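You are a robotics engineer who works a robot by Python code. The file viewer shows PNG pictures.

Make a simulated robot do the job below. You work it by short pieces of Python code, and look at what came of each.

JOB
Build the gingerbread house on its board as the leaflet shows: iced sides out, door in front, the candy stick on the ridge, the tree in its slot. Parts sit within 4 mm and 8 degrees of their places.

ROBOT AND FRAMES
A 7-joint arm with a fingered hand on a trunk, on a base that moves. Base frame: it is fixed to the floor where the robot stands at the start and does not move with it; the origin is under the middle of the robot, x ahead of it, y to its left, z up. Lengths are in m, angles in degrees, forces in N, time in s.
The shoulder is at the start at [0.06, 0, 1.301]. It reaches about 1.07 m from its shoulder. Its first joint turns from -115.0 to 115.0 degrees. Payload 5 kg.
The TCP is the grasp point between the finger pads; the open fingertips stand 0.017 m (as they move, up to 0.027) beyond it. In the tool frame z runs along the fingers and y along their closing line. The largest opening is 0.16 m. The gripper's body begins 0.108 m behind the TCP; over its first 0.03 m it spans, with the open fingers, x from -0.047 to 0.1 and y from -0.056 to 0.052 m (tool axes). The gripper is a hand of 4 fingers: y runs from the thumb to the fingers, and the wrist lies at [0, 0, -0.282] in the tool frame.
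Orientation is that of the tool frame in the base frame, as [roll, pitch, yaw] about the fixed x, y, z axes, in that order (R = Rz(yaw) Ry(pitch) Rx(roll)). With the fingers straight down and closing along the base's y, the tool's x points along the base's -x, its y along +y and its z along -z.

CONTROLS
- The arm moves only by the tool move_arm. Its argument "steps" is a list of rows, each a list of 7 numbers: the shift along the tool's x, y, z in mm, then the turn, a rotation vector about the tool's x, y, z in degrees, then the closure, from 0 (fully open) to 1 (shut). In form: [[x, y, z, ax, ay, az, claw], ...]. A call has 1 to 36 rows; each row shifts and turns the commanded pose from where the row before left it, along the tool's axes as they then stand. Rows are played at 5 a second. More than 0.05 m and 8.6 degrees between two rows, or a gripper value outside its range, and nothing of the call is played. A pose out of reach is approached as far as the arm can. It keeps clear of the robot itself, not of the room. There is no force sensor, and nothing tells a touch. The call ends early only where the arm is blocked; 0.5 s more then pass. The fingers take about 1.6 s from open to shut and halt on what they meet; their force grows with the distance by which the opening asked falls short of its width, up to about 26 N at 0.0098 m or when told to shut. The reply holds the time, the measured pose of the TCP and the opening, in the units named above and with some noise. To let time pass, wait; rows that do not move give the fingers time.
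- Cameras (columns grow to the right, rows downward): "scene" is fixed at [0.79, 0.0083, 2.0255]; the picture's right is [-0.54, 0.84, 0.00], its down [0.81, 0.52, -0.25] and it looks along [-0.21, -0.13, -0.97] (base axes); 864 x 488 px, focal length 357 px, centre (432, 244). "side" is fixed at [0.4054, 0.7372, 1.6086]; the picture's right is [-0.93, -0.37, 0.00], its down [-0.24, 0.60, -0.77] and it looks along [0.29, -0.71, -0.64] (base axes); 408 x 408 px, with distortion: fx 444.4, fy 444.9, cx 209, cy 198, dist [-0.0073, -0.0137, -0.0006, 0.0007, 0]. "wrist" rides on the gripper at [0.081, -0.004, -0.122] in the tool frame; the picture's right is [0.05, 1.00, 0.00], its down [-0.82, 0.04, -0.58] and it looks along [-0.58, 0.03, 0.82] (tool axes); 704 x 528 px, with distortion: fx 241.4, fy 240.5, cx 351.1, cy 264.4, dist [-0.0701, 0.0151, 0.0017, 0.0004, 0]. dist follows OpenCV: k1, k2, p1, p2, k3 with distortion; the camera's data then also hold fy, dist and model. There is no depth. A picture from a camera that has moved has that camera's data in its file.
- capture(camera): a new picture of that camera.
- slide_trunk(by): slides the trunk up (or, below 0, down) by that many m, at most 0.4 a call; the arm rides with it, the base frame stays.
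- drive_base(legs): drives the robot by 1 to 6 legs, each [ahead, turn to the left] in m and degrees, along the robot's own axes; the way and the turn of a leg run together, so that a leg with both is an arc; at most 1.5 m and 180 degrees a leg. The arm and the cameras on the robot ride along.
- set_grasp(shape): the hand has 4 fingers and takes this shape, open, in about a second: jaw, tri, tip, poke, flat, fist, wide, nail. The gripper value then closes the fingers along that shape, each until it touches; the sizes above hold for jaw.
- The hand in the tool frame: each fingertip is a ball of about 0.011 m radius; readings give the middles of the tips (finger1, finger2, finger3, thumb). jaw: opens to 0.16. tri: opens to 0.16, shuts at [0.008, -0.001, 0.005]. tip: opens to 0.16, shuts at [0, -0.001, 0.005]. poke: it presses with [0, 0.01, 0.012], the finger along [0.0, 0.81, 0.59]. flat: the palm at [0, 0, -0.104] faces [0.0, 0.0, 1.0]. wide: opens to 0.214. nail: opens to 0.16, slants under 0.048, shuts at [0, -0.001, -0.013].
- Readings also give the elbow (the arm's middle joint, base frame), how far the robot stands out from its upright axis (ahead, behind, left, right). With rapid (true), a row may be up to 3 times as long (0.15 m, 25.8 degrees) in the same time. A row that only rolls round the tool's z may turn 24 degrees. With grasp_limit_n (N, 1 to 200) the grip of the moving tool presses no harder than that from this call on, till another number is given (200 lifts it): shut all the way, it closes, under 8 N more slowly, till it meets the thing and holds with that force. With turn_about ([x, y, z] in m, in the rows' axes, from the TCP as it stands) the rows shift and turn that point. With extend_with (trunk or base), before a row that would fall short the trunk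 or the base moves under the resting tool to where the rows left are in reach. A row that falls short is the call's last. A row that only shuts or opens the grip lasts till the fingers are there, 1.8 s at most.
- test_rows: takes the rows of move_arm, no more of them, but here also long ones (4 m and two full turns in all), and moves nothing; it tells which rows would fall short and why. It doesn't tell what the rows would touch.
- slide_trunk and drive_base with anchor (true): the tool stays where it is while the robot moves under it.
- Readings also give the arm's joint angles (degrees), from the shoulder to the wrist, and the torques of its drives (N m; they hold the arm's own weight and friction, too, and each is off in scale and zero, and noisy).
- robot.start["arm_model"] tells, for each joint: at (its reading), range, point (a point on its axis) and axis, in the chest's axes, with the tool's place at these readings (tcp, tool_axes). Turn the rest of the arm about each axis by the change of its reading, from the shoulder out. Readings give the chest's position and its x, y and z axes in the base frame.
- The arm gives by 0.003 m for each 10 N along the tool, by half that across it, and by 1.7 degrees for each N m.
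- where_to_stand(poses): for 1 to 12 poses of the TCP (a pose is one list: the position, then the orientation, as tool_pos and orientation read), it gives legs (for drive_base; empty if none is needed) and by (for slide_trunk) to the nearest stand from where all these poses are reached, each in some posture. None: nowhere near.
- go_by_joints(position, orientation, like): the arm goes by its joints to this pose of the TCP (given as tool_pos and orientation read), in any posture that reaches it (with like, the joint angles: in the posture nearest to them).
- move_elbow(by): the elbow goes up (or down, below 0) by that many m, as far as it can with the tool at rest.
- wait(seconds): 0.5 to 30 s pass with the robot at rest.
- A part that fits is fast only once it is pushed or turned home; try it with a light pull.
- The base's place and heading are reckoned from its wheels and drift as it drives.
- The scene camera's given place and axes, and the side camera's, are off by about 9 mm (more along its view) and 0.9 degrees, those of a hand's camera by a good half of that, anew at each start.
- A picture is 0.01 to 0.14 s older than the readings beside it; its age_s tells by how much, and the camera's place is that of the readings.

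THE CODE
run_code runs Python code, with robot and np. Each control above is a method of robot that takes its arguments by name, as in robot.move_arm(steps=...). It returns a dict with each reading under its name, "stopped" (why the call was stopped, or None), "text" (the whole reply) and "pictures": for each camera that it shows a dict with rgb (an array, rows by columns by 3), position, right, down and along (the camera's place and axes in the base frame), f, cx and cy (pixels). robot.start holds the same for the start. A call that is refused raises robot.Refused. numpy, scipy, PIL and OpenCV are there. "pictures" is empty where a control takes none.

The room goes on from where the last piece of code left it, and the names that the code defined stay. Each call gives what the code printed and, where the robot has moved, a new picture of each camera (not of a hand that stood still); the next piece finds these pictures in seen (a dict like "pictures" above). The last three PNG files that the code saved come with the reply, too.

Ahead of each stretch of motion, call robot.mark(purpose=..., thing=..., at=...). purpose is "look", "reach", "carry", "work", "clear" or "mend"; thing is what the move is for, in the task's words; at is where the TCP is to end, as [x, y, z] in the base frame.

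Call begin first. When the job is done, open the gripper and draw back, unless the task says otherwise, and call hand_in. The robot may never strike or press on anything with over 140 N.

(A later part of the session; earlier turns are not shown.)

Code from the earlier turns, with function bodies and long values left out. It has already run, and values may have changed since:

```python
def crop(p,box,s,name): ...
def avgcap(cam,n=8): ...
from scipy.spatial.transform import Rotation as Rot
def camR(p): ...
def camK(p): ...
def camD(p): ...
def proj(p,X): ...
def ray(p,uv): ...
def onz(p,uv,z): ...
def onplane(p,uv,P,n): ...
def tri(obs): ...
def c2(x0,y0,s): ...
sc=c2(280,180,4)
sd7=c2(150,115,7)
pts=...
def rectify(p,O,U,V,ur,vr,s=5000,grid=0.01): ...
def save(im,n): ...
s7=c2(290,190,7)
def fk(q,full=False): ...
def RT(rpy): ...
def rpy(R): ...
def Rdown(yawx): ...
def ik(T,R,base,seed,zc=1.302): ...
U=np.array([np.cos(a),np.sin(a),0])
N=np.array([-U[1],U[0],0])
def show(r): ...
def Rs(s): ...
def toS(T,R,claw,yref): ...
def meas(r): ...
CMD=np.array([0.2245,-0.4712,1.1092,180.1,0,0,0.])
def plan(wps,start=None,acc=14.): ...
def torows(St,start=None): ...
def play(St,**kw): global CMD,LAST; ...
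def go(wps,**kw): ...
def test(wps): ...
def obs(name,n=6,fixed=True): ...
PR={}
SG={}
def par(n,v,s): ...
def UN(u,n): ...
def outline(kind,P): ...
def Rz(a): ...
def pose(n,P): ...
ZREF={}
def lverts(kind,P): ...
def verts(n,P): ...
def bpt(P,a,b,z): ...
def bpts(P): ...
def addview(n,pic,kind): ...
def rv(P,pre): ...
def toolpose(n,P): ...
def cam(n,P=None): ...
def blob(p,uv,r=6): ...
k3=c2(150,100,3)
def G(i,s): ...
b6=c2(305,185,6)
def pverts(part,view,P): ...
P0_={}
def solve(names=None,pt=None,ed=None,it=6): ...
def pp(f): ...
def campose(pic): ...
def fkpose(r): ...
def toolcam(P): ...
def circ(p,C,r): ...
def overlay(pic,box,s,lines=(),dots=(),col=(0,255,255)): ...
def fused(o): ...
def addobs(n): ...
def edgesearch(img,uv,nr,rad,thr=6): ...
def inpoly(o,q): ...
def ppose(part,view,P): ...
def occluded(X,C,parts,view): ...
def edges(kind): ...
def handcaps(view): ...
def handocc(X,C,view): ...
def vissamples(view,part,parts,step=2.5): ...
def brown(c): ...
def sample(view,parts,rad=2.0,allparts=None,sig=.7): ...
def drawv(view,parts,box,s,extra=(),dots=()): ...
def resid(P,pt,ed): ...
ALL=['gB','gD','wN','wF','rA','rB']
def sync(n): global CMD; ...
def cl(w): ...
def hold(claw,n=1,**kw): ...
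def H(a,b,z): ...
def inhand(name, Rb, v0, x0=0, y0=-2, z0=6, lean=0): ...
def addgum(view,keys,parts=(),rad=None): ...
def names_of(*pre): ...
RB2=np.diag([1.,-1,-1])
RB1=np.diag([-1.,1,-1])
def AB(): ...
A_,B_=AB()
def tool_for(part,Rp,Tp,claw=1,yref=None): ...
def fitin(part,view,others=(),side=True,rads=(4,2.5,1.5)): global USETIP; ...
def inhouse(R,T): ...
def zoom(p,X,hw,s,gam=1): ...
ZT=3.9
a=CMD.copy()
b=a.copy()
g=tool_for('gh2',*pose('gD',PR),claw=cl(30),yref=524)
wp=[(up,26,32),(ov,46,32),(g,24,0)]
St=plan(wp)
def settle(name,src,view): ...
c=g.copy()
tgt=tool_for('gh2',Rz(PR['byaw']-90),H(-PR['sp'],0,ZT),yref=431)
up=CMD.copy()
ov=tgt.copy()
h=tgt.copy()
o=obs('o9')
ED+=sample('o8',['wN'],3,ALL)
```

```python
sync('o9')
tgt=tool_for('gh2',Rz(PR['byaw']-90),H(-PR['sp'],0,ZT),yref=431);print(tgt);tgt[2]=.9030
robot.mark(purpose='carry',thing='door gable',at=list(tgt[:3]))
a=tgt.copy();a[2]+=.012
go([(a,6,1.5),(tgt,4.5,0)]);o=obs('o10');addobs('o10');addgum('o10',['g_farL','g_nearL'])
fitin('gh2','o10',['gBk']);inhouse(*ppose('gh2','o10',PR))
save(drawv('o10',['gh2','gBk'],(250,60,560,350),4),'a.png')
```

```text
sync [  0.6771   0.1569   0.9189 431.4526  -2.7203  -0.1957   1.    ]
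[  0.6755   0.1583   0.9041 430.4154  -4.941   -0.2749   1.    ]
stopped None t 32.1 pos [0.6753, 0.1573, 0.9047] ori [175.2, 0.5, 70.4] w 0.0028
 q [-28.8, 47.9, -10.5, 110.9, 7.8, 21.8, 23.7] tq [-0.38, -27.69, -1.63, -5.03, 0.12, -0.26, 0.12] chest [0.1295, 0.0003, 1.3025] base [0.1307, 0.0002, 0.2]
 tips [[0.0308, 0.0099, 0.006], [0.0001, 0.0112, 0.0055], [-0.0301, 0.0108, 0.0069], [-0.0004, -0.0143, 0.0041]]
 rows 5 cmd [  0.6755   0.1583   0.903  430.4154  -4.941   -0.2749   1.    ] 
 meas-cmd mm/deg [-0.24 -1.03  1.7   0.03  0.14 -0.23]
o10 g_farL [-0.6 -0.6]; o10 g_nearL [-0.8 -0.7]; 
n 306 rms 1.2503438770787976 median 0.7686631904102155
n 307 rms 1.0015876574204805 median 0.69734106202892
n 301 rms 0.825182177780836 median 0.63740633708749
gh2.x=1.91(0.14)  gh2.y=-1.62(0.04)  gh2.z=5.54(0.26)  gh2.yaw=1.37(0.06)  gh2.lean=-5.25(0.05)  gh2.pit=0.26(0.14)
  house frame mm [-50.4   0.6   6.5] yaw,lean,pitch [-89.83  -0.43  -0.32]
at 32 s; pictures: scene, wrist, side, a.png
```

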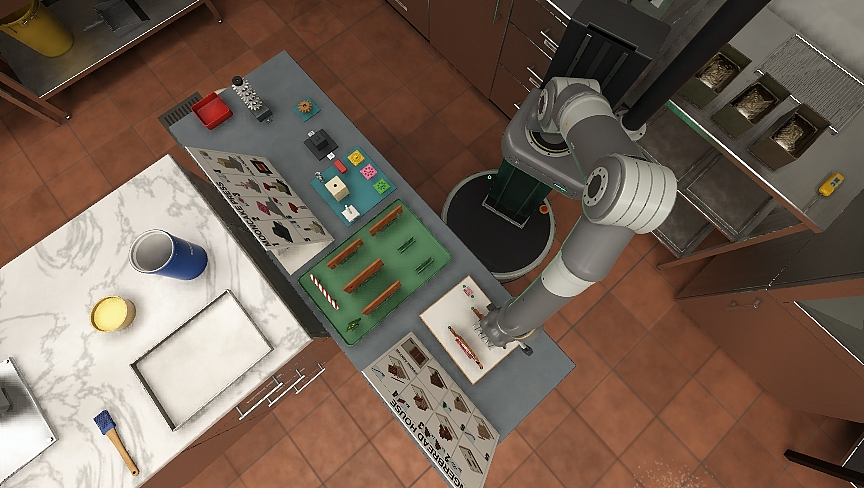

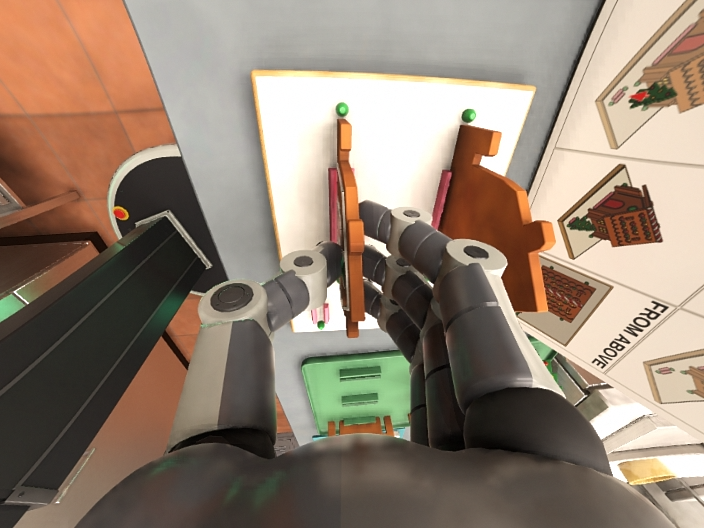

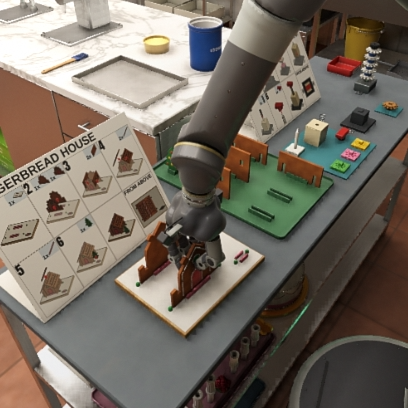

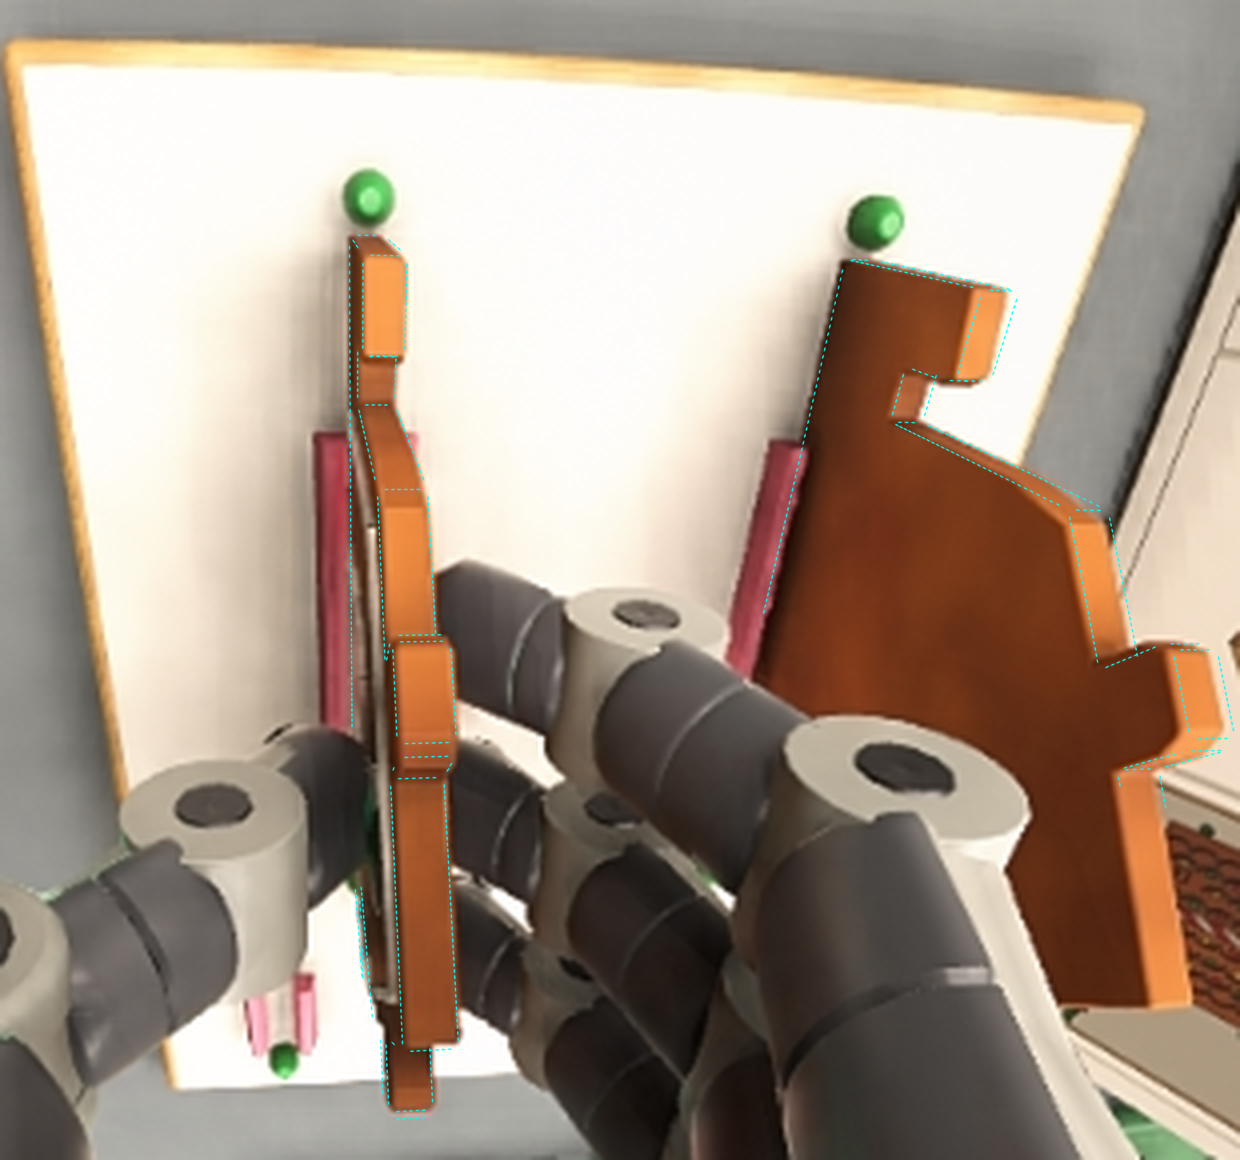

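```python
def un(X): X=np.array(X);return np.round([X@U*1000,X@N*1000,X[2]*1000],1)
X,e=tri([(cam('o3'),(679,152.5)),(cam('o8'),(77,331)),(cam('o1'),(236,295)),(cam('D0'),sd7(1035,92))]);print('pin top',un(X),e)
X,e=tri([(cam('D0'),(226.2,56.4)),(cam('S0'),(266.8,250.3))]);print('moon topL',un(X),e)
print('moon botL',un(onz(cam('S0'),(334,240),.8)[0]),un(onz(cam('o3'),(631,24),.8)[0]))
X,e=tri([(cam('D0'),(123.5,111.5)),(cam('S0'),sc(329,767))]);print('leaf topR',un(X),e)
X,e=tri([(cam('D0'),pts['leafBR'][0]),(cam('S0'),pts['leafBR'][1])]);print('leaf botR',un(X),e)
for n in ALL: print(n,un(pose(n,PR)[1]))
print('house',un(H(0,0,0)))
X,e=tri([(cam('D0'),sd7(155,222)),(cam('o1'),b6(548,1236)),(cam('S0'),s7(405,945))]);print('tree top',un(X),e)
X,e=tri([(cam('D0'),sd7(475,135)),(cam('o1'),k3(444,769)),(cam('S0'),s7(143,595))]);print('stick R',un(X),e)
X,e=tri([(cam('o8'),c2(150,60,3)(600,1011)),(cam('S0'),s7(335,833))]);print('stick L',un(X),e)
```

```text
pin top [ 703.9 -271.4  888. ] [array([-1.4, -0.4]), array([-2.6,  3.3]), array([-0.4, -0. ]), array([0.2, 0.7])]
moon topL [ 953.5 -236.3 1061.6] [array([-0.4,  0.1]), array([ 0.1, -0.4])]
moon botL [ 806.9 -236.2  800. ] [ 806.4 -236.9  800. ]
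leaf topR [ 952.8  185.4 1061.9] [array([-0.3, -0. ]), array([ 0. , -0.3])]
leaf botR [804.3 183.1 803.4] [array([ 0.3, -0. ]), array([-0. ,  0.3])]
gB [626.3  41.5 802.8]
gD [626.9 -53.4 802.7]
wN [ 627.4 -158.2  802.7]
wF [ 806.6 -157.2  802.8]
rA [805.8  42.2 802.7]
rB [805.8 -52.5 802.8]
house [653.9 338.5 812.8]
tree top [936.3  41.2 891.2] [array([0.1, 0.4]), array([-0.2,  0.6]), array([ 0. , -0.1])]
stick R [ 941.6 -183.3  822.1] [array([ 0.2, -0.2]), array([-0.3, -0.1]), array([0.2, 0.4])]
stick L [940.5 -32.4 820.7] [array([-0.5,  0.2]), array([0.2, 0.2])]
at 32 s; pictures: none, as the robot has not moved
```

```python
robot.mark(purpose='clear',thing='door gable',at=[0.675,0.158,1.0])
a=CMD.copy();a[2]+=.0015;a[6]=cl(14);b=a.copy();b[6]=cl(36)
inhand('wh1',RB2,55,y0=-1.7,z0=6,lean=4)
g=tool_for('wh1',*pose('wN',PR),claw=cl(28),yref=344);print(g)
up=b.copy();up[2]=1.005;up[6]=cl(40);up[:2]+=A_[:2]*.002
St=plan([(up,26,0)],start=b)
ov=g.copy();ov[2]=.945;ov[6]=cl(40)
m=(up+ov)/2;m[2]=1.0
wp=[(up,26,32),(m,46,60),(ov,46,30),(g,22,0)]
St=np.vstack([a,b,plan(wp,start=b)]);print(np.round(St[:,:4],3));print(robot.test_rows(steps=torows(St))['text'])
```

```text
[  0.5586  -0.3271   0.8638 344.1133  -4.0729  -0.017    0.825 ]
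[[  0.676   0.158   0.904 430.415]
 [  0.676   0.158   0.904 430.415]
 [  0.676   0.158   0.914 430.415]
 [  0.676   0.158   0.935 430.415]
 [  0.677   0.158   0.96  430.415]
 [  0.677   0.156   0.986 430.141]
 [  0.671   0.13    1.004 425.524]
 [  0.66    0.088   1.004 417.975]
 [  0.65    0.045   1.003 410.389]
 [  0.639   0.003   1.002 402.803]
 [  0.629  -0.04    1.001 395.217]
 [  0.619  -0.083   0.997 387.655]
 [  0.608  -0.125   0.991 380.156]
 [  0.598  -0.166   0.981 372.737]
 [  0.588  -0.208   0.972 365.327]
 [  0.578  -0.25    0.963 357.917]
 [  0.567  -0.291   0.953 350.511]
 [  0.56   -0.322   0.936 345.046]
 [  0.559  -0.327   0.913 344.113]
 [  0.559  -0.327   0.892 344.113]
 [  0.559  -0.327   0.872 344.113]
 [  0.559  -0.327   0.864 344.113]]
every row is in reach
fingertips at the last pose, as now bent (base frame): [[0.583, -0.344, 0.859], [0.554, -0.338, 0.859], [0.525, -0.33, 0.858], [0.561, -0.313, 0.86]]
at 32 s; pictures: scene, wrist, side
```

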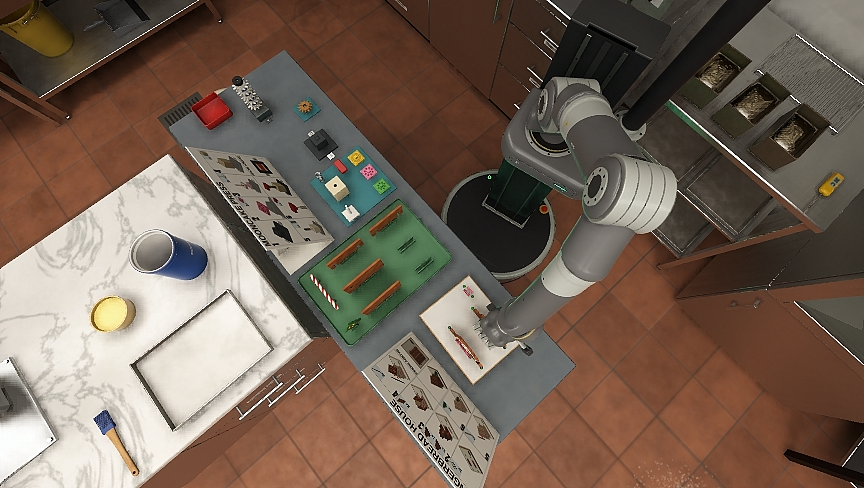

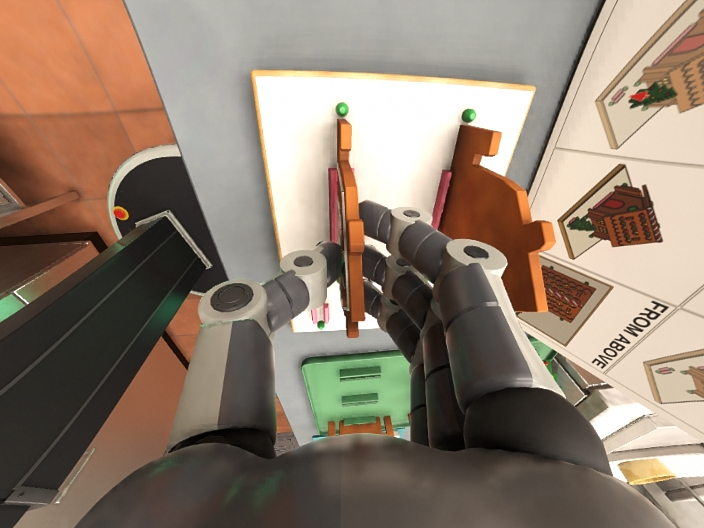

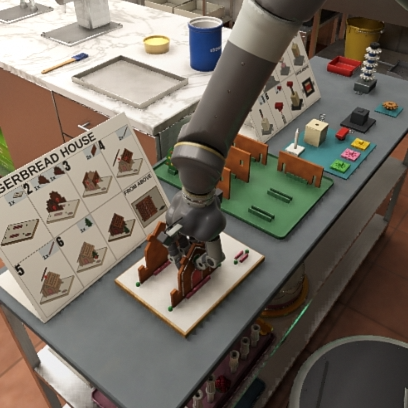

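```python
settle('gDr','gh2','o10');PR['gDr.dz']=P0_['gDr.dz']=ZT
play(np.array([a,b,b]))
robot.mark(purpose='reach',thing='right side wall',at=list(g[:3]))
c=g.copy();c[6]=1
play(np.vstack([plan(wp),c]));o=obs('o11');addobs('o11')
fitin('wh1','o11',['wF','rA','rB'],rads=(3,2))
save(drawv('o11',['wh1','wF','rB','rA'],(100,0,500,350),3),'a.png')
```

```text
stopped None t 33.6 pos [0.6761, 0.1602, 0.9036] ori [175.2, 0.6, 70.5] w 0.0346
 q [-29.0, 47.9, -10.6, 110.9, 7.7, 21.9, 23.7] tq [-0.5, -29.2, -2.81, -5.55, 0.06, -0.21, 0.08] chest [0.1299, 0.0006, 1.3024] base [0.1307, 0.0002, 0.2]
 tips [[0.0297, 0.0281, 0.0069], [0.0004, 0.0282, 0.0069], [-0.0296, 0.028, 0.007], [-0.0006, -0.03, 0.0038]]
 rows 3 cmd [  0.6755   0.1583   0.9045 430.4154  -4.941   -0.2749   0.775 ] 
 meas-cmd mm/deg [ 0.56  1.87 -0.9   0.13  0.14 -0.33]
stopped None t 39.7 pos [0.5563, -0.3278, 0.8637] ori [175.6, -0.2, -16.2] w 0.0043
 q [22.0, 54.3, -20.2, 111.2, 34.8, 21.9, 28.3] tq [-0.45, -29.02, -3.97, -4.7, -0.08, -0.18, 0.17] chest [0.1298, 0.0003, 1.3023] base [0.1307, 0.0002, 0.2]
 tips [[0.03, 0.0094, 0.006], [-0.0001, 0.0103, 0.006], [-0.0303, 0.0105, 0.0054], [-0.0002, -0.0149, 0.0028]]
 rows 21 cmd [  0.5586  -0.3271   0.8638 344.1133  -4.0729  -0.017    1.    ] 
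 meas-cmd mm/deg [-2.29 -0.71 -0.14 -0.33 -0.33  0.22]
n 209 rms 0.9281500853220297 median 0.3833034834643302
n 208 rms 0.7708468749348084 median 0.32913671692008717
wh1.x=1.08(0.14)  wh1.y=-1.77(0.05)  wh1.z=5.69(0.43)  wh1.yaw=0.11(0.06)  wh1.lean=5.60(0.10)  wh1.pit=0.42(0.22)
at 40 s; pictures: scene, wrist, side, a.png
```

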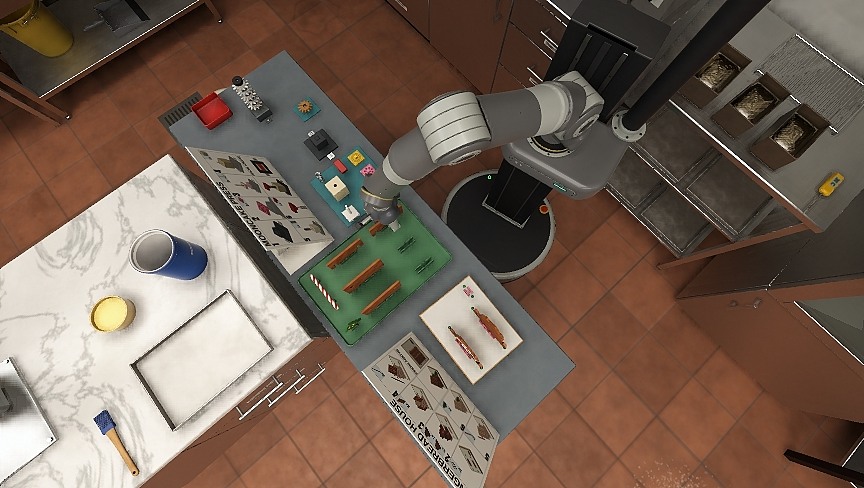

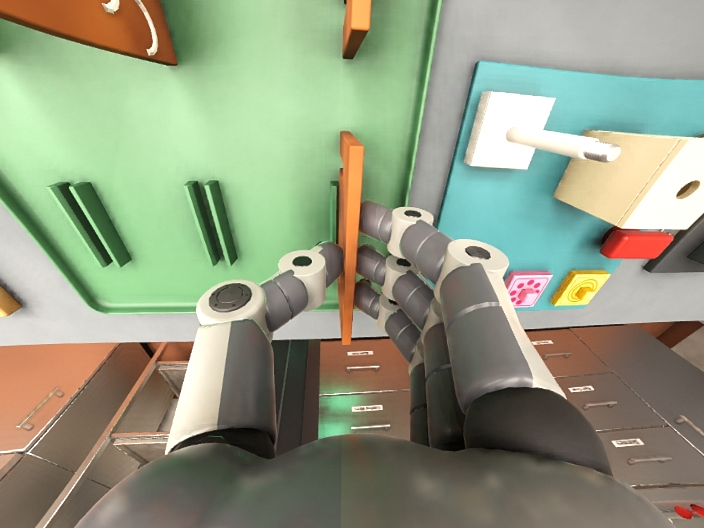

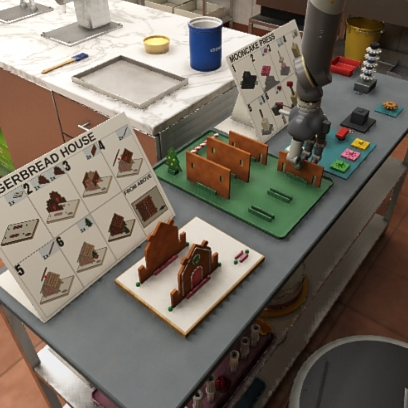

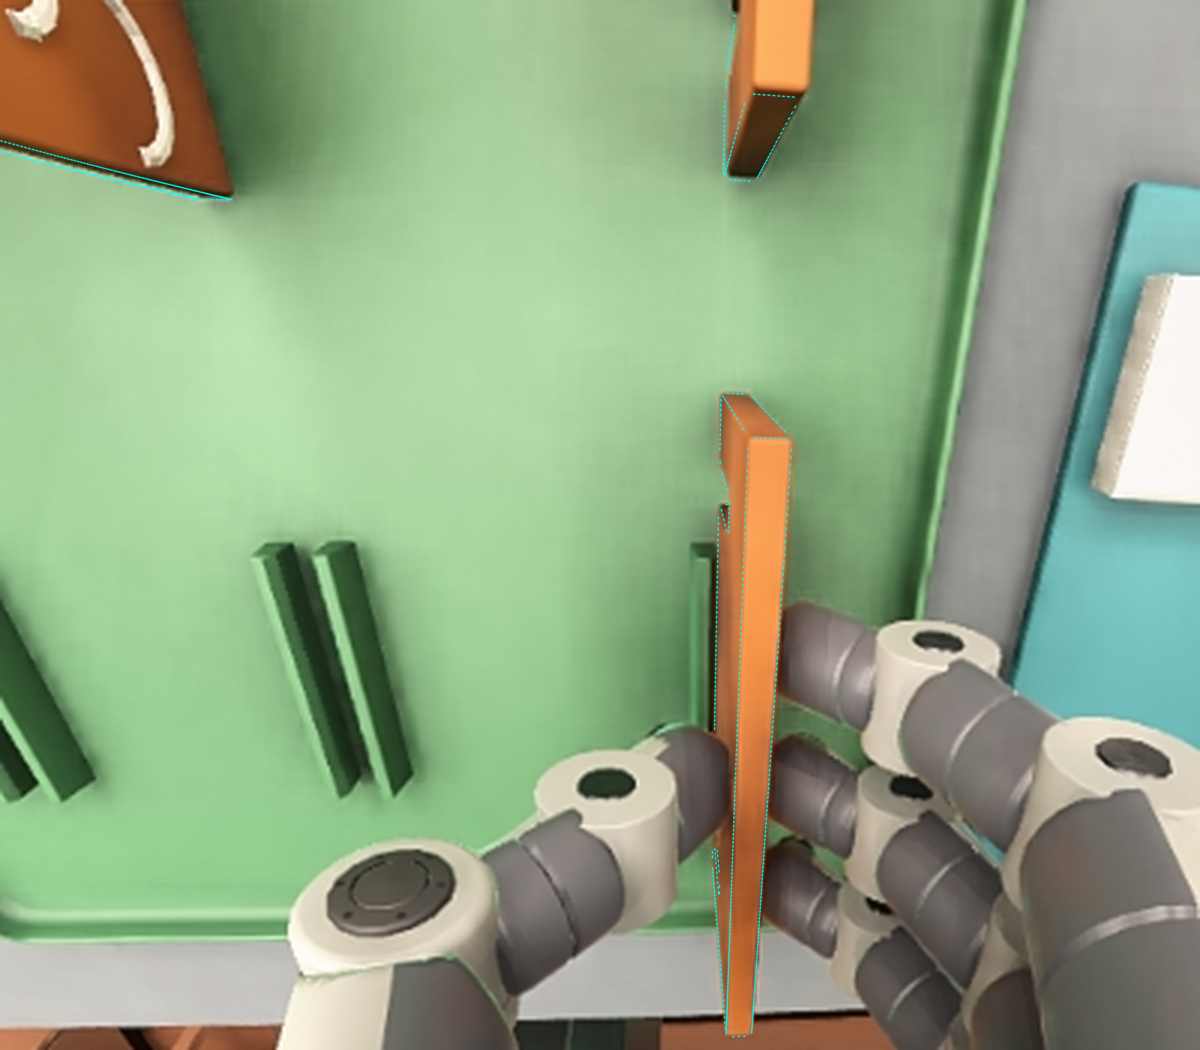

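```python
sync('o11')
tgt=tool_for('wh1',Rz(PR['byaw']),H(0,-55,ZT),yref=341);print(tgt)
robot.mark(purpose='carry',thing='right side wall',at=list(tgt[:3]))
up=CMD.copy();up[2]+=.082
ov=tgt.copy();ov[2]+=.074;ov[:3]-=B_*.004
h=tgt.copy();h[2]+=.055;h[:3]-=B_*.002
go([(up,22,45),(ov,44,14),(h,14,0)]);o=obs('o12');addobs('o12')
fitin('wh1','o12',['gBk','gDr']);inhouse(*ppose('wh1','o12',PR))
save(drawv('o12',['wh1','gBk','gDr'],(100,0,500,350),3),'a.png');save(drawv('o12side',['wh1','gBk','gDr'],(125,195,245,315),9),'b.png')
```

```text
sync [  0.5569  -0.3278   0.8647 343.7744  -4.4282   0.2076   1.    ]
[  0.7032   0.0909   0.8776 341.3958  -5.601    0.4311   1.    ]
stopped None t 43.4 pos [0.7003, 0.0907, 0.9342] ori [174.5, -0.4, -18.5] w 0.0043
 q [-40.1, 52.9, -34.7, 105.0, 27.6, 43.5, 80.7] tq [-0.8, -29.67, -6.63, -5.69, -0.05, -0.21, 0.13] chest [0.1297, 0.0005, 1.3024] base [0.1306, 0.0002, 0.2]
 tips [[0.03, 0.0094, 0.006], [-0.0001, 0.0103, 0.006], [-0.0303, 0.0105, 0.0054], [-0.0002, -0.0149, 0.0028]]
 rows 16 cmd [  0.7026   0.089    0.9326 341.3958  -5.601    0.4311   1.    ] 
 meas-cmd mm/deg [-2.31  1.68  1.62  0.07  0.1  -0.03]
n 208 rms 1.05188162606969 median 0.2777670310155029
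n 206 rms 0.7997165850880493 median 0.23774404778993447
n 203 rms 0.6578559515363858 median 0.20862175551935072
wh1.x=1.06(0.14)  wh1.y=-1.66(0.06)  wh1.z=5.90(0.44)  wh1.yaw=0.07(0.07)  wh1.lean=5.98(0.11)  wh1.pit=0.47(0.23)
  house frame mm [ -2.7 -55.2  61.2] yaw,lean,pitch [0.08 0.53 0.12]
at 43 s; pictures: scene, wrist, side, a.png, b.png
```

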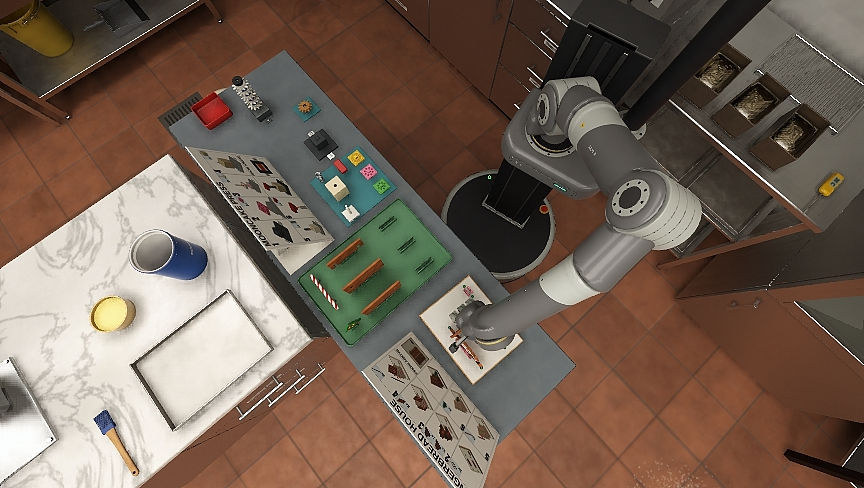

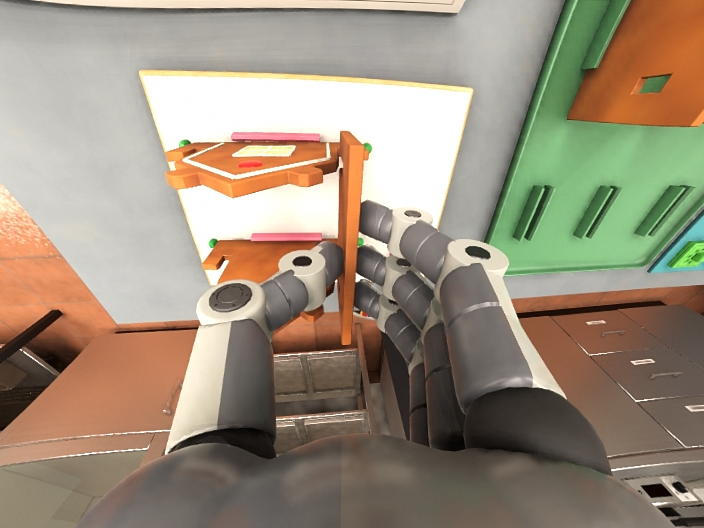

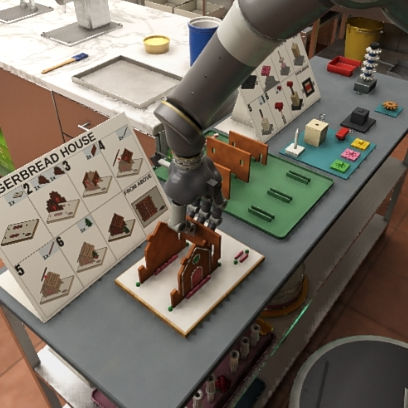

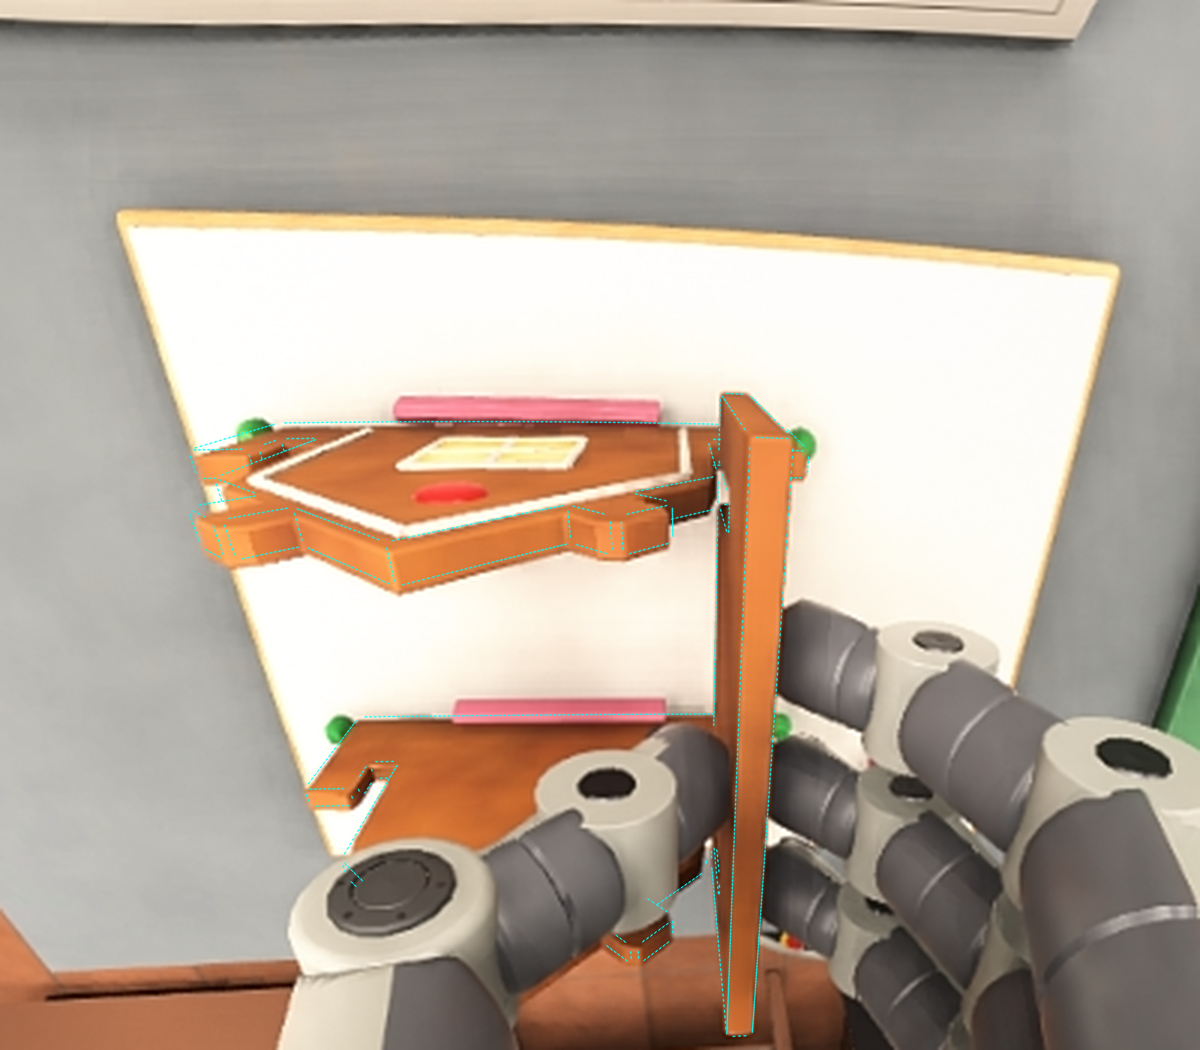

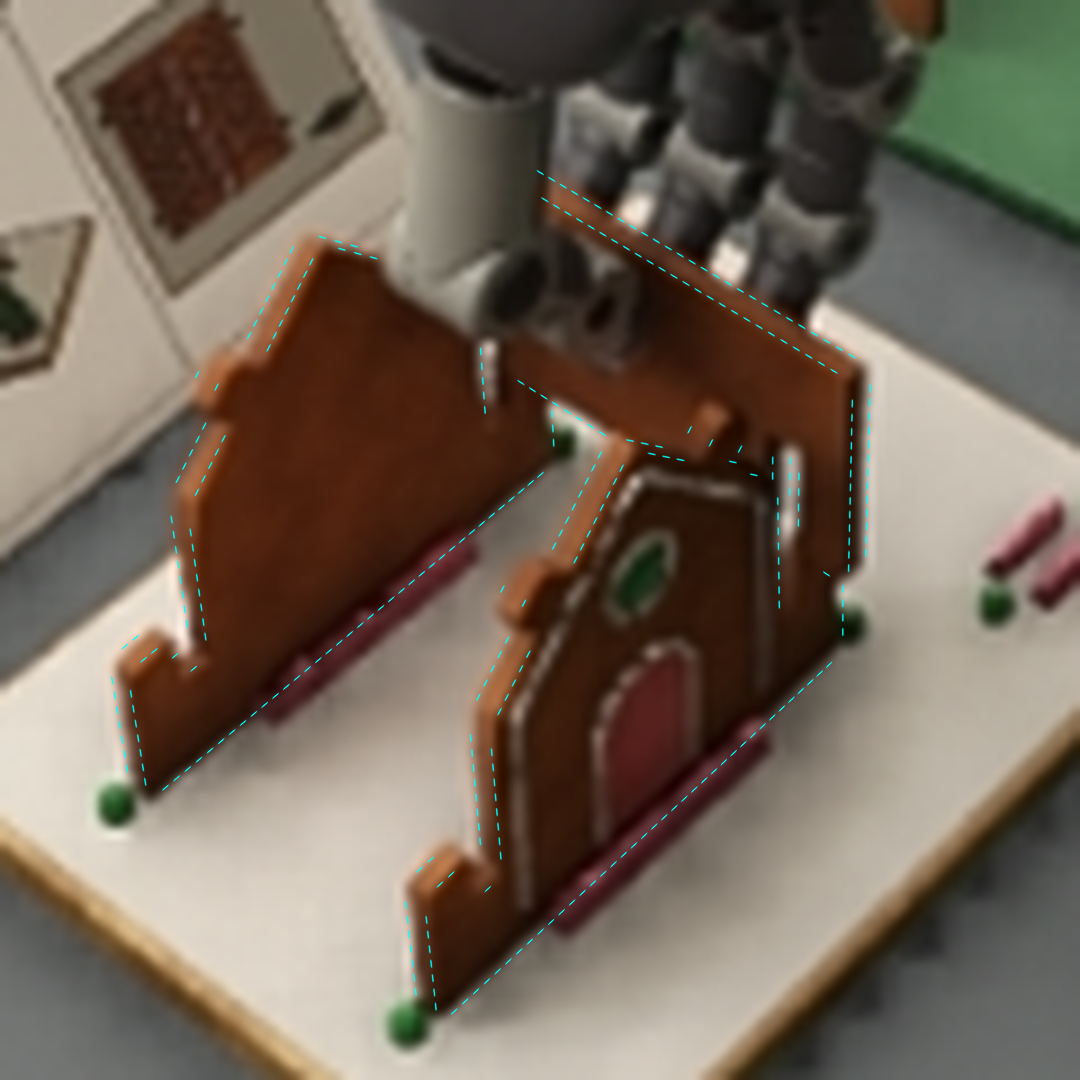

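```python
for n in('gBk','gDr'):
    for k,s in(('lean',.3),('pit',.05)):PR[n+'.'+k]=P0_[n+'.'+k]=0;SG[n+'.'+k]=s
    PR[n+'.dz']=P0_[n+'.dz']=3.5;SG[n+'.dz']=1.0
addgum('o12',['g_nearL'])
ED0=list(ED)
for rad in(3,1.8):
    EH=sample('o9',['gBk'],rad,['gBk','gh2'])+sample('o10',['gBk'],rad,['gBk','gh2'])+sample('o12',['gBk','gDr','wh1'],rad)+sample('o11side',['gBk','gDr'],min(rad,2),sig=1.)+sample('o11',['wh1','wF','rB'],rad)+sample('o12',['rA'],rad,['rA','wh1'])
    ED=ED0+EH;solve(it=2)
for n in('gBk','gDr'):inhouse(*pose(n,PR))
inhouse(*ppose('wh1','o12',PR))
pp(lambda k:':' not in k and not k.startswith(('tip','s','gB.','gD.','gh1','gh2','wN')) and not k.endswith('pit') or k.startswith('o12'))
save(drawv('o12',['wh1','gBk','gDr'],(155,120,385,350),6),'a.png')
```

```text
o12 g_nearL [-1.3  0.5]; 
n 4616 rms 0.9231977000782606 median 0.2918255423055177
n 4616 rms 0.674772294426322 median 0.2591432076216209
  house frame mm [50.2 -0.3  4. ] yaw,lean,pitch [90.98 -0.06 -0.03]
  house frame mm [-49.7   1.1   3.5] yaw,lean,pitch [-89.54   0.06  -0.01]
  house frame mm [ -1.4 -55.5  60.5] yaw,lean,pitch [ 0.13  0.46 -0.01]
t=6.54(0.03)  gw=74.77(0.10)  ge=48.12(0.21)  gs1=50.10(0.09)  gs2=59.36(0.17)  gs3=60.81(0.19)  gec=3.03(0.71)  gsb=32.09(0.29)  gh=83.91(0.23)  gp=134.18(0.28)  ta1=32.16(0.15)  ta2=47.08(0.17)  th=12.09(0.09)  tc=1.96(0.12)  wl=69.94(0.12)  wh=69.32(0.18)  ws1=46.00(0.12)  ws2=54.20(0.12)  wsh=35.02(0.27)  wc=2.19(0.23)  rl=75.56(0.20)  rh=99.31(0.26)  ru1=44.14(0.21)  ru2=54.89(0.21)  rv1=50.31(0.23)  rv2=69.52(0.24)  ztray=802.84(0.44)  zb=813.44(0.70)  bA=108.37(0.49)  bB=138.70(0.55)  bx=706.37(0.52)  by=111.76(0.61)  byaw=-18.37(0.07)  hA=4.32(0.50)  hB=35.67(0.55)  gd=81.00(0.13)  gz=5.91(0.62)  tA=-70.44(0.51)  tB=-96.91(0.58)  td=22.13(0.15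)  rA.x=786.00(0.34)  rA.y=-182.63(0.28)  rA.dz=-0.01(0.05)  rA.yaw=-15.67(0.10)  rA.lean=0.12(0.10)  rB.x=759.85(0.35)  rB.y=-273.80(0.29)  rB.dz=0.01(0.05)  rB.yaw=-15.62(0.08)  rB.lean=0.03(0.10)  wF.x=731.81(0.37)  wF.y=-374.74(0.33)  wF.dz=0.02(0.05)  wF.yaw=-15.70(0.07)  wF.lean=0.02(0.10)  he0=0.84(0.24)  he1=-4.01(0.22)  he2=-5.86(0.38)  he3=-0.44(0.04)  he4=0.06(0.04)  he5=-0.13(0.05)  rf=10.88(0.14)  rt=12.60(0.29)  gBk.x=769.24(0.28)  gBk.y=128.19(0.27)  gBk.dz=4.03(0.59)  gBk.yaw=72.60(0.08)  gBk.lean=-0.06(0.08)  wh1.x=1.00(0.20)  wh1.y=-1.88(0.16)  wh1.z=6.01(0.60)  wh1.yaw=0.19(0.07)  wh1.lean=5.85(0.09)  gDr.x=674.86(0.38)  gDr.y=161.00(0.34)  gDr.dz=3.49(0.61)  gDr.yaw=-107.91(0.19)  gDr.lean=0.06(0.19)  o12:0=0.73(0.26)  o12:1=-0.44(0.26)  o12:2=0.04(0.27)  o12:3=0.03(0.06)  o12:4=-0.09(0.06)  o12:5=0.02(0.05)
at 43 s; pictures: a.png
```

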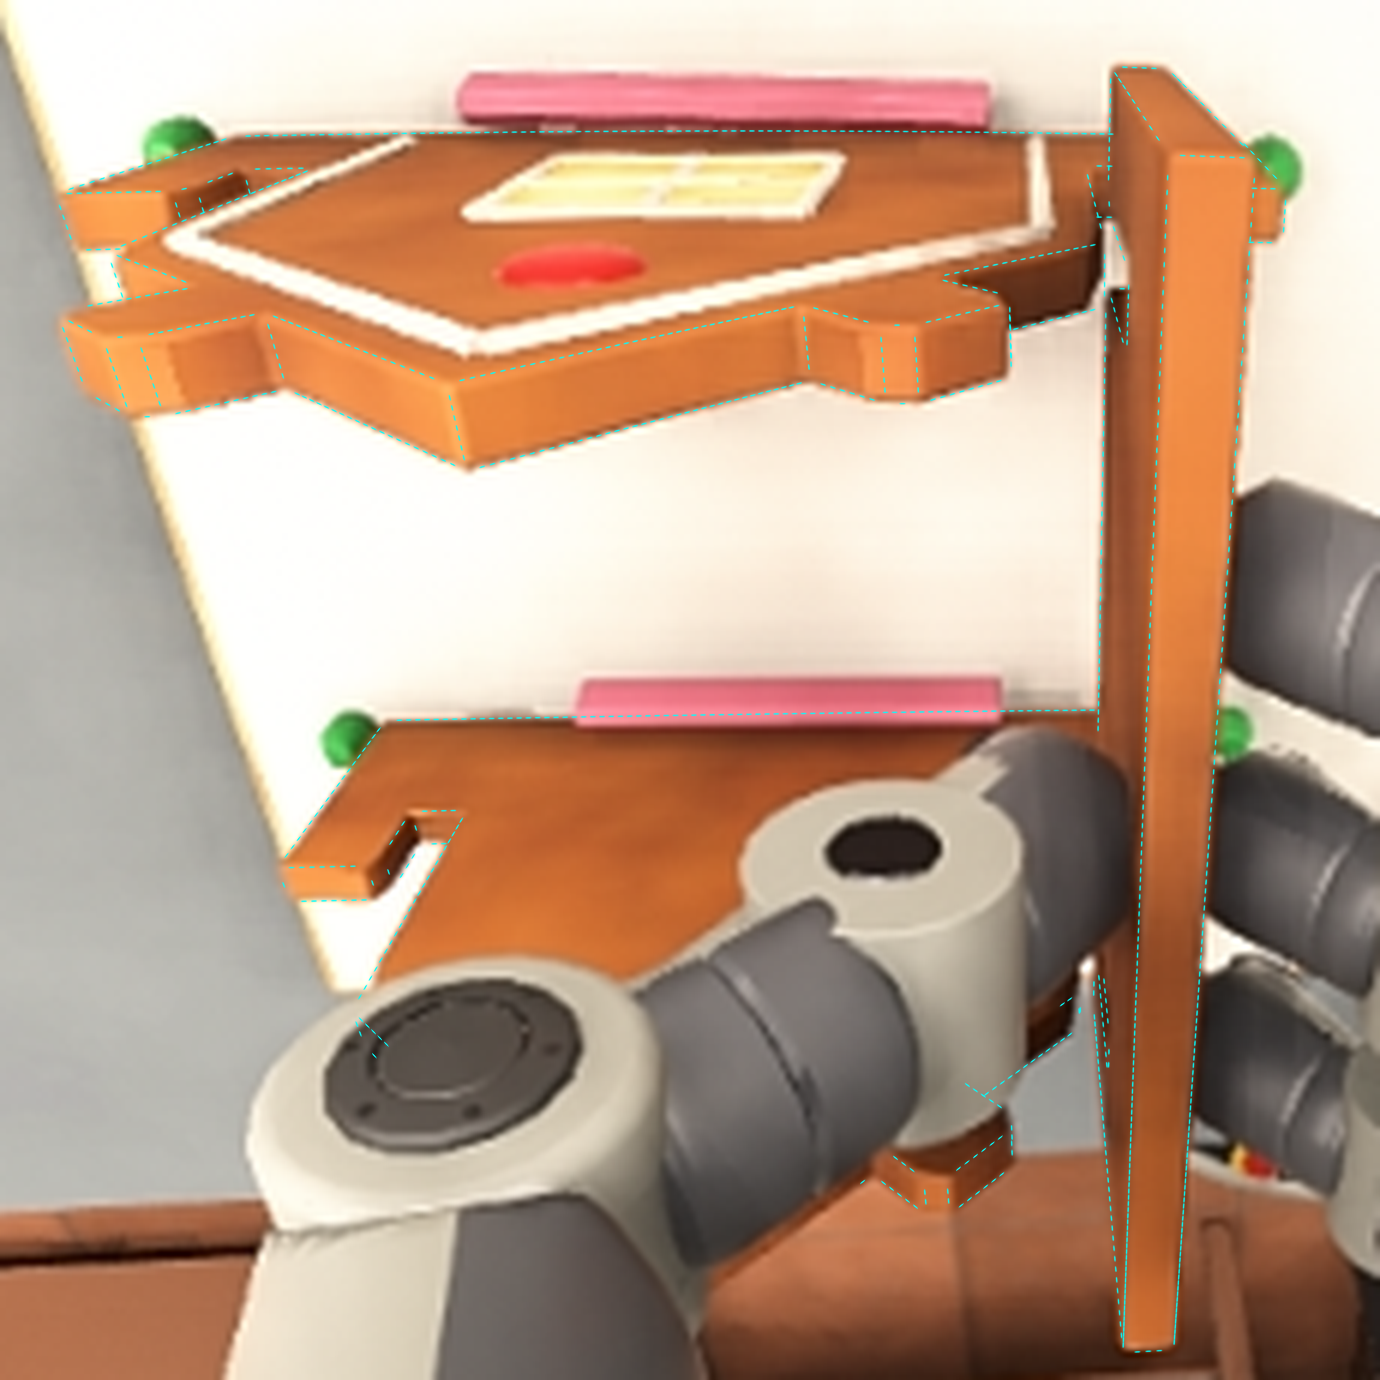

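```python
def gpt(n,b,v):
    R,T=pose(n,PR);s=1 if n=='gBk' else -1;return T+R@np.array([s*b,0,v])/1000
def walltarget(side):
    p1,p2=gpt('gBk',55*side,0),gpt('gDr',55*side,0);d=(p1-p2)*(-side);print('span',np.linalg.norm(d))
    return Rz(np.degrees(np.arctan2(d[1],d[0]))),(p1+p2)/2
sync('o12');Rp,Tp=walltarget(-1);inhouse(Rp,Tp)
tgt=tool_for('wh1',Rp,Tp);tgt[2]-=.0008;print(tgt)
robot.mark(purpose='carry',thing='right side wall',at=list(tgt[:3]))
a=tgt.copy();a[2]+=.042
go([(a,8,3),(tgt,6,0)]);o=obs('o13');addobs('o13')
fitin('wh1','o13',['gBk','gDr']);inhouse(*ppose('wh1','o13',PR))
save(drawv('o13',['wh1','gBk','gDr'],(50,80,450,400),3),'a.png');save(drawv('o13side',['wh1','gBk','gDr'],(125,195,245,315),9),'b.png')
```

```text
sync [  0.7013   0.0907   0.9351 341.5224  -5.3922   0.4305   1.    ]
span 0.1004203462251493
  house frame mm [  0.9 -54.6   3.8] yaw,lean,pitch [-0.79  0.    0.  ]
[  0.704    0.0913   0.8776 340.6049  -5.8532   0.4264   1.    ]
stopped None t 45.9 pos [0.7035, 0.0913, 0.8773] ori [174.3, -0.5, -19.3] w 0.0044
 q [-37.7, 59.6, -31.4, 101.7, 32.2, 39.1, 81.4] tq [0.56, -29.0, -6.94, -5.15, -0.14, -0.5, 0.1] chest [0.1294, 0.0006, 1.3024] base [0.1306, 0.0002, 0.2]
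 tips [[0.03, 0.0094, 0.006], [-0.0001, 0.0103, 0.006], [-0.0303, 0.0105, 0.0054], [-0.0002, -0.0149, 0.0028]]
 rows 10 cmd [  0.704    0.0913   0.8776 340.6049  -5.8532   0.4264   1.    ] 
 meas-cmd mm/deg [-0.47 -0.05 -0.25  0.05  0.15  0.08]
n 142 rms 0.7764349850209342 median 0.21729058370753357
n 145 rms 0.7378393585149815 median 0.21695447542159416
n 137 rms 0.4372678303025586 median 0.20854259730351538
wh1.x=1.14(0.15)  wh1.y=-1.79(0.07)  wh1.z=5.29(0.53)  wh1.yaw=0.26(0.09)  wh1.lean=5.82(0.13)  wh1.pit=0.46(0.24)
  house frame mm [  1.4 -53.9   4.4] yaw,lean,pitch [-0.7   0.08 -0.09]
at 46 s; pictures: scene, wrist, side, a.png, b.png
```

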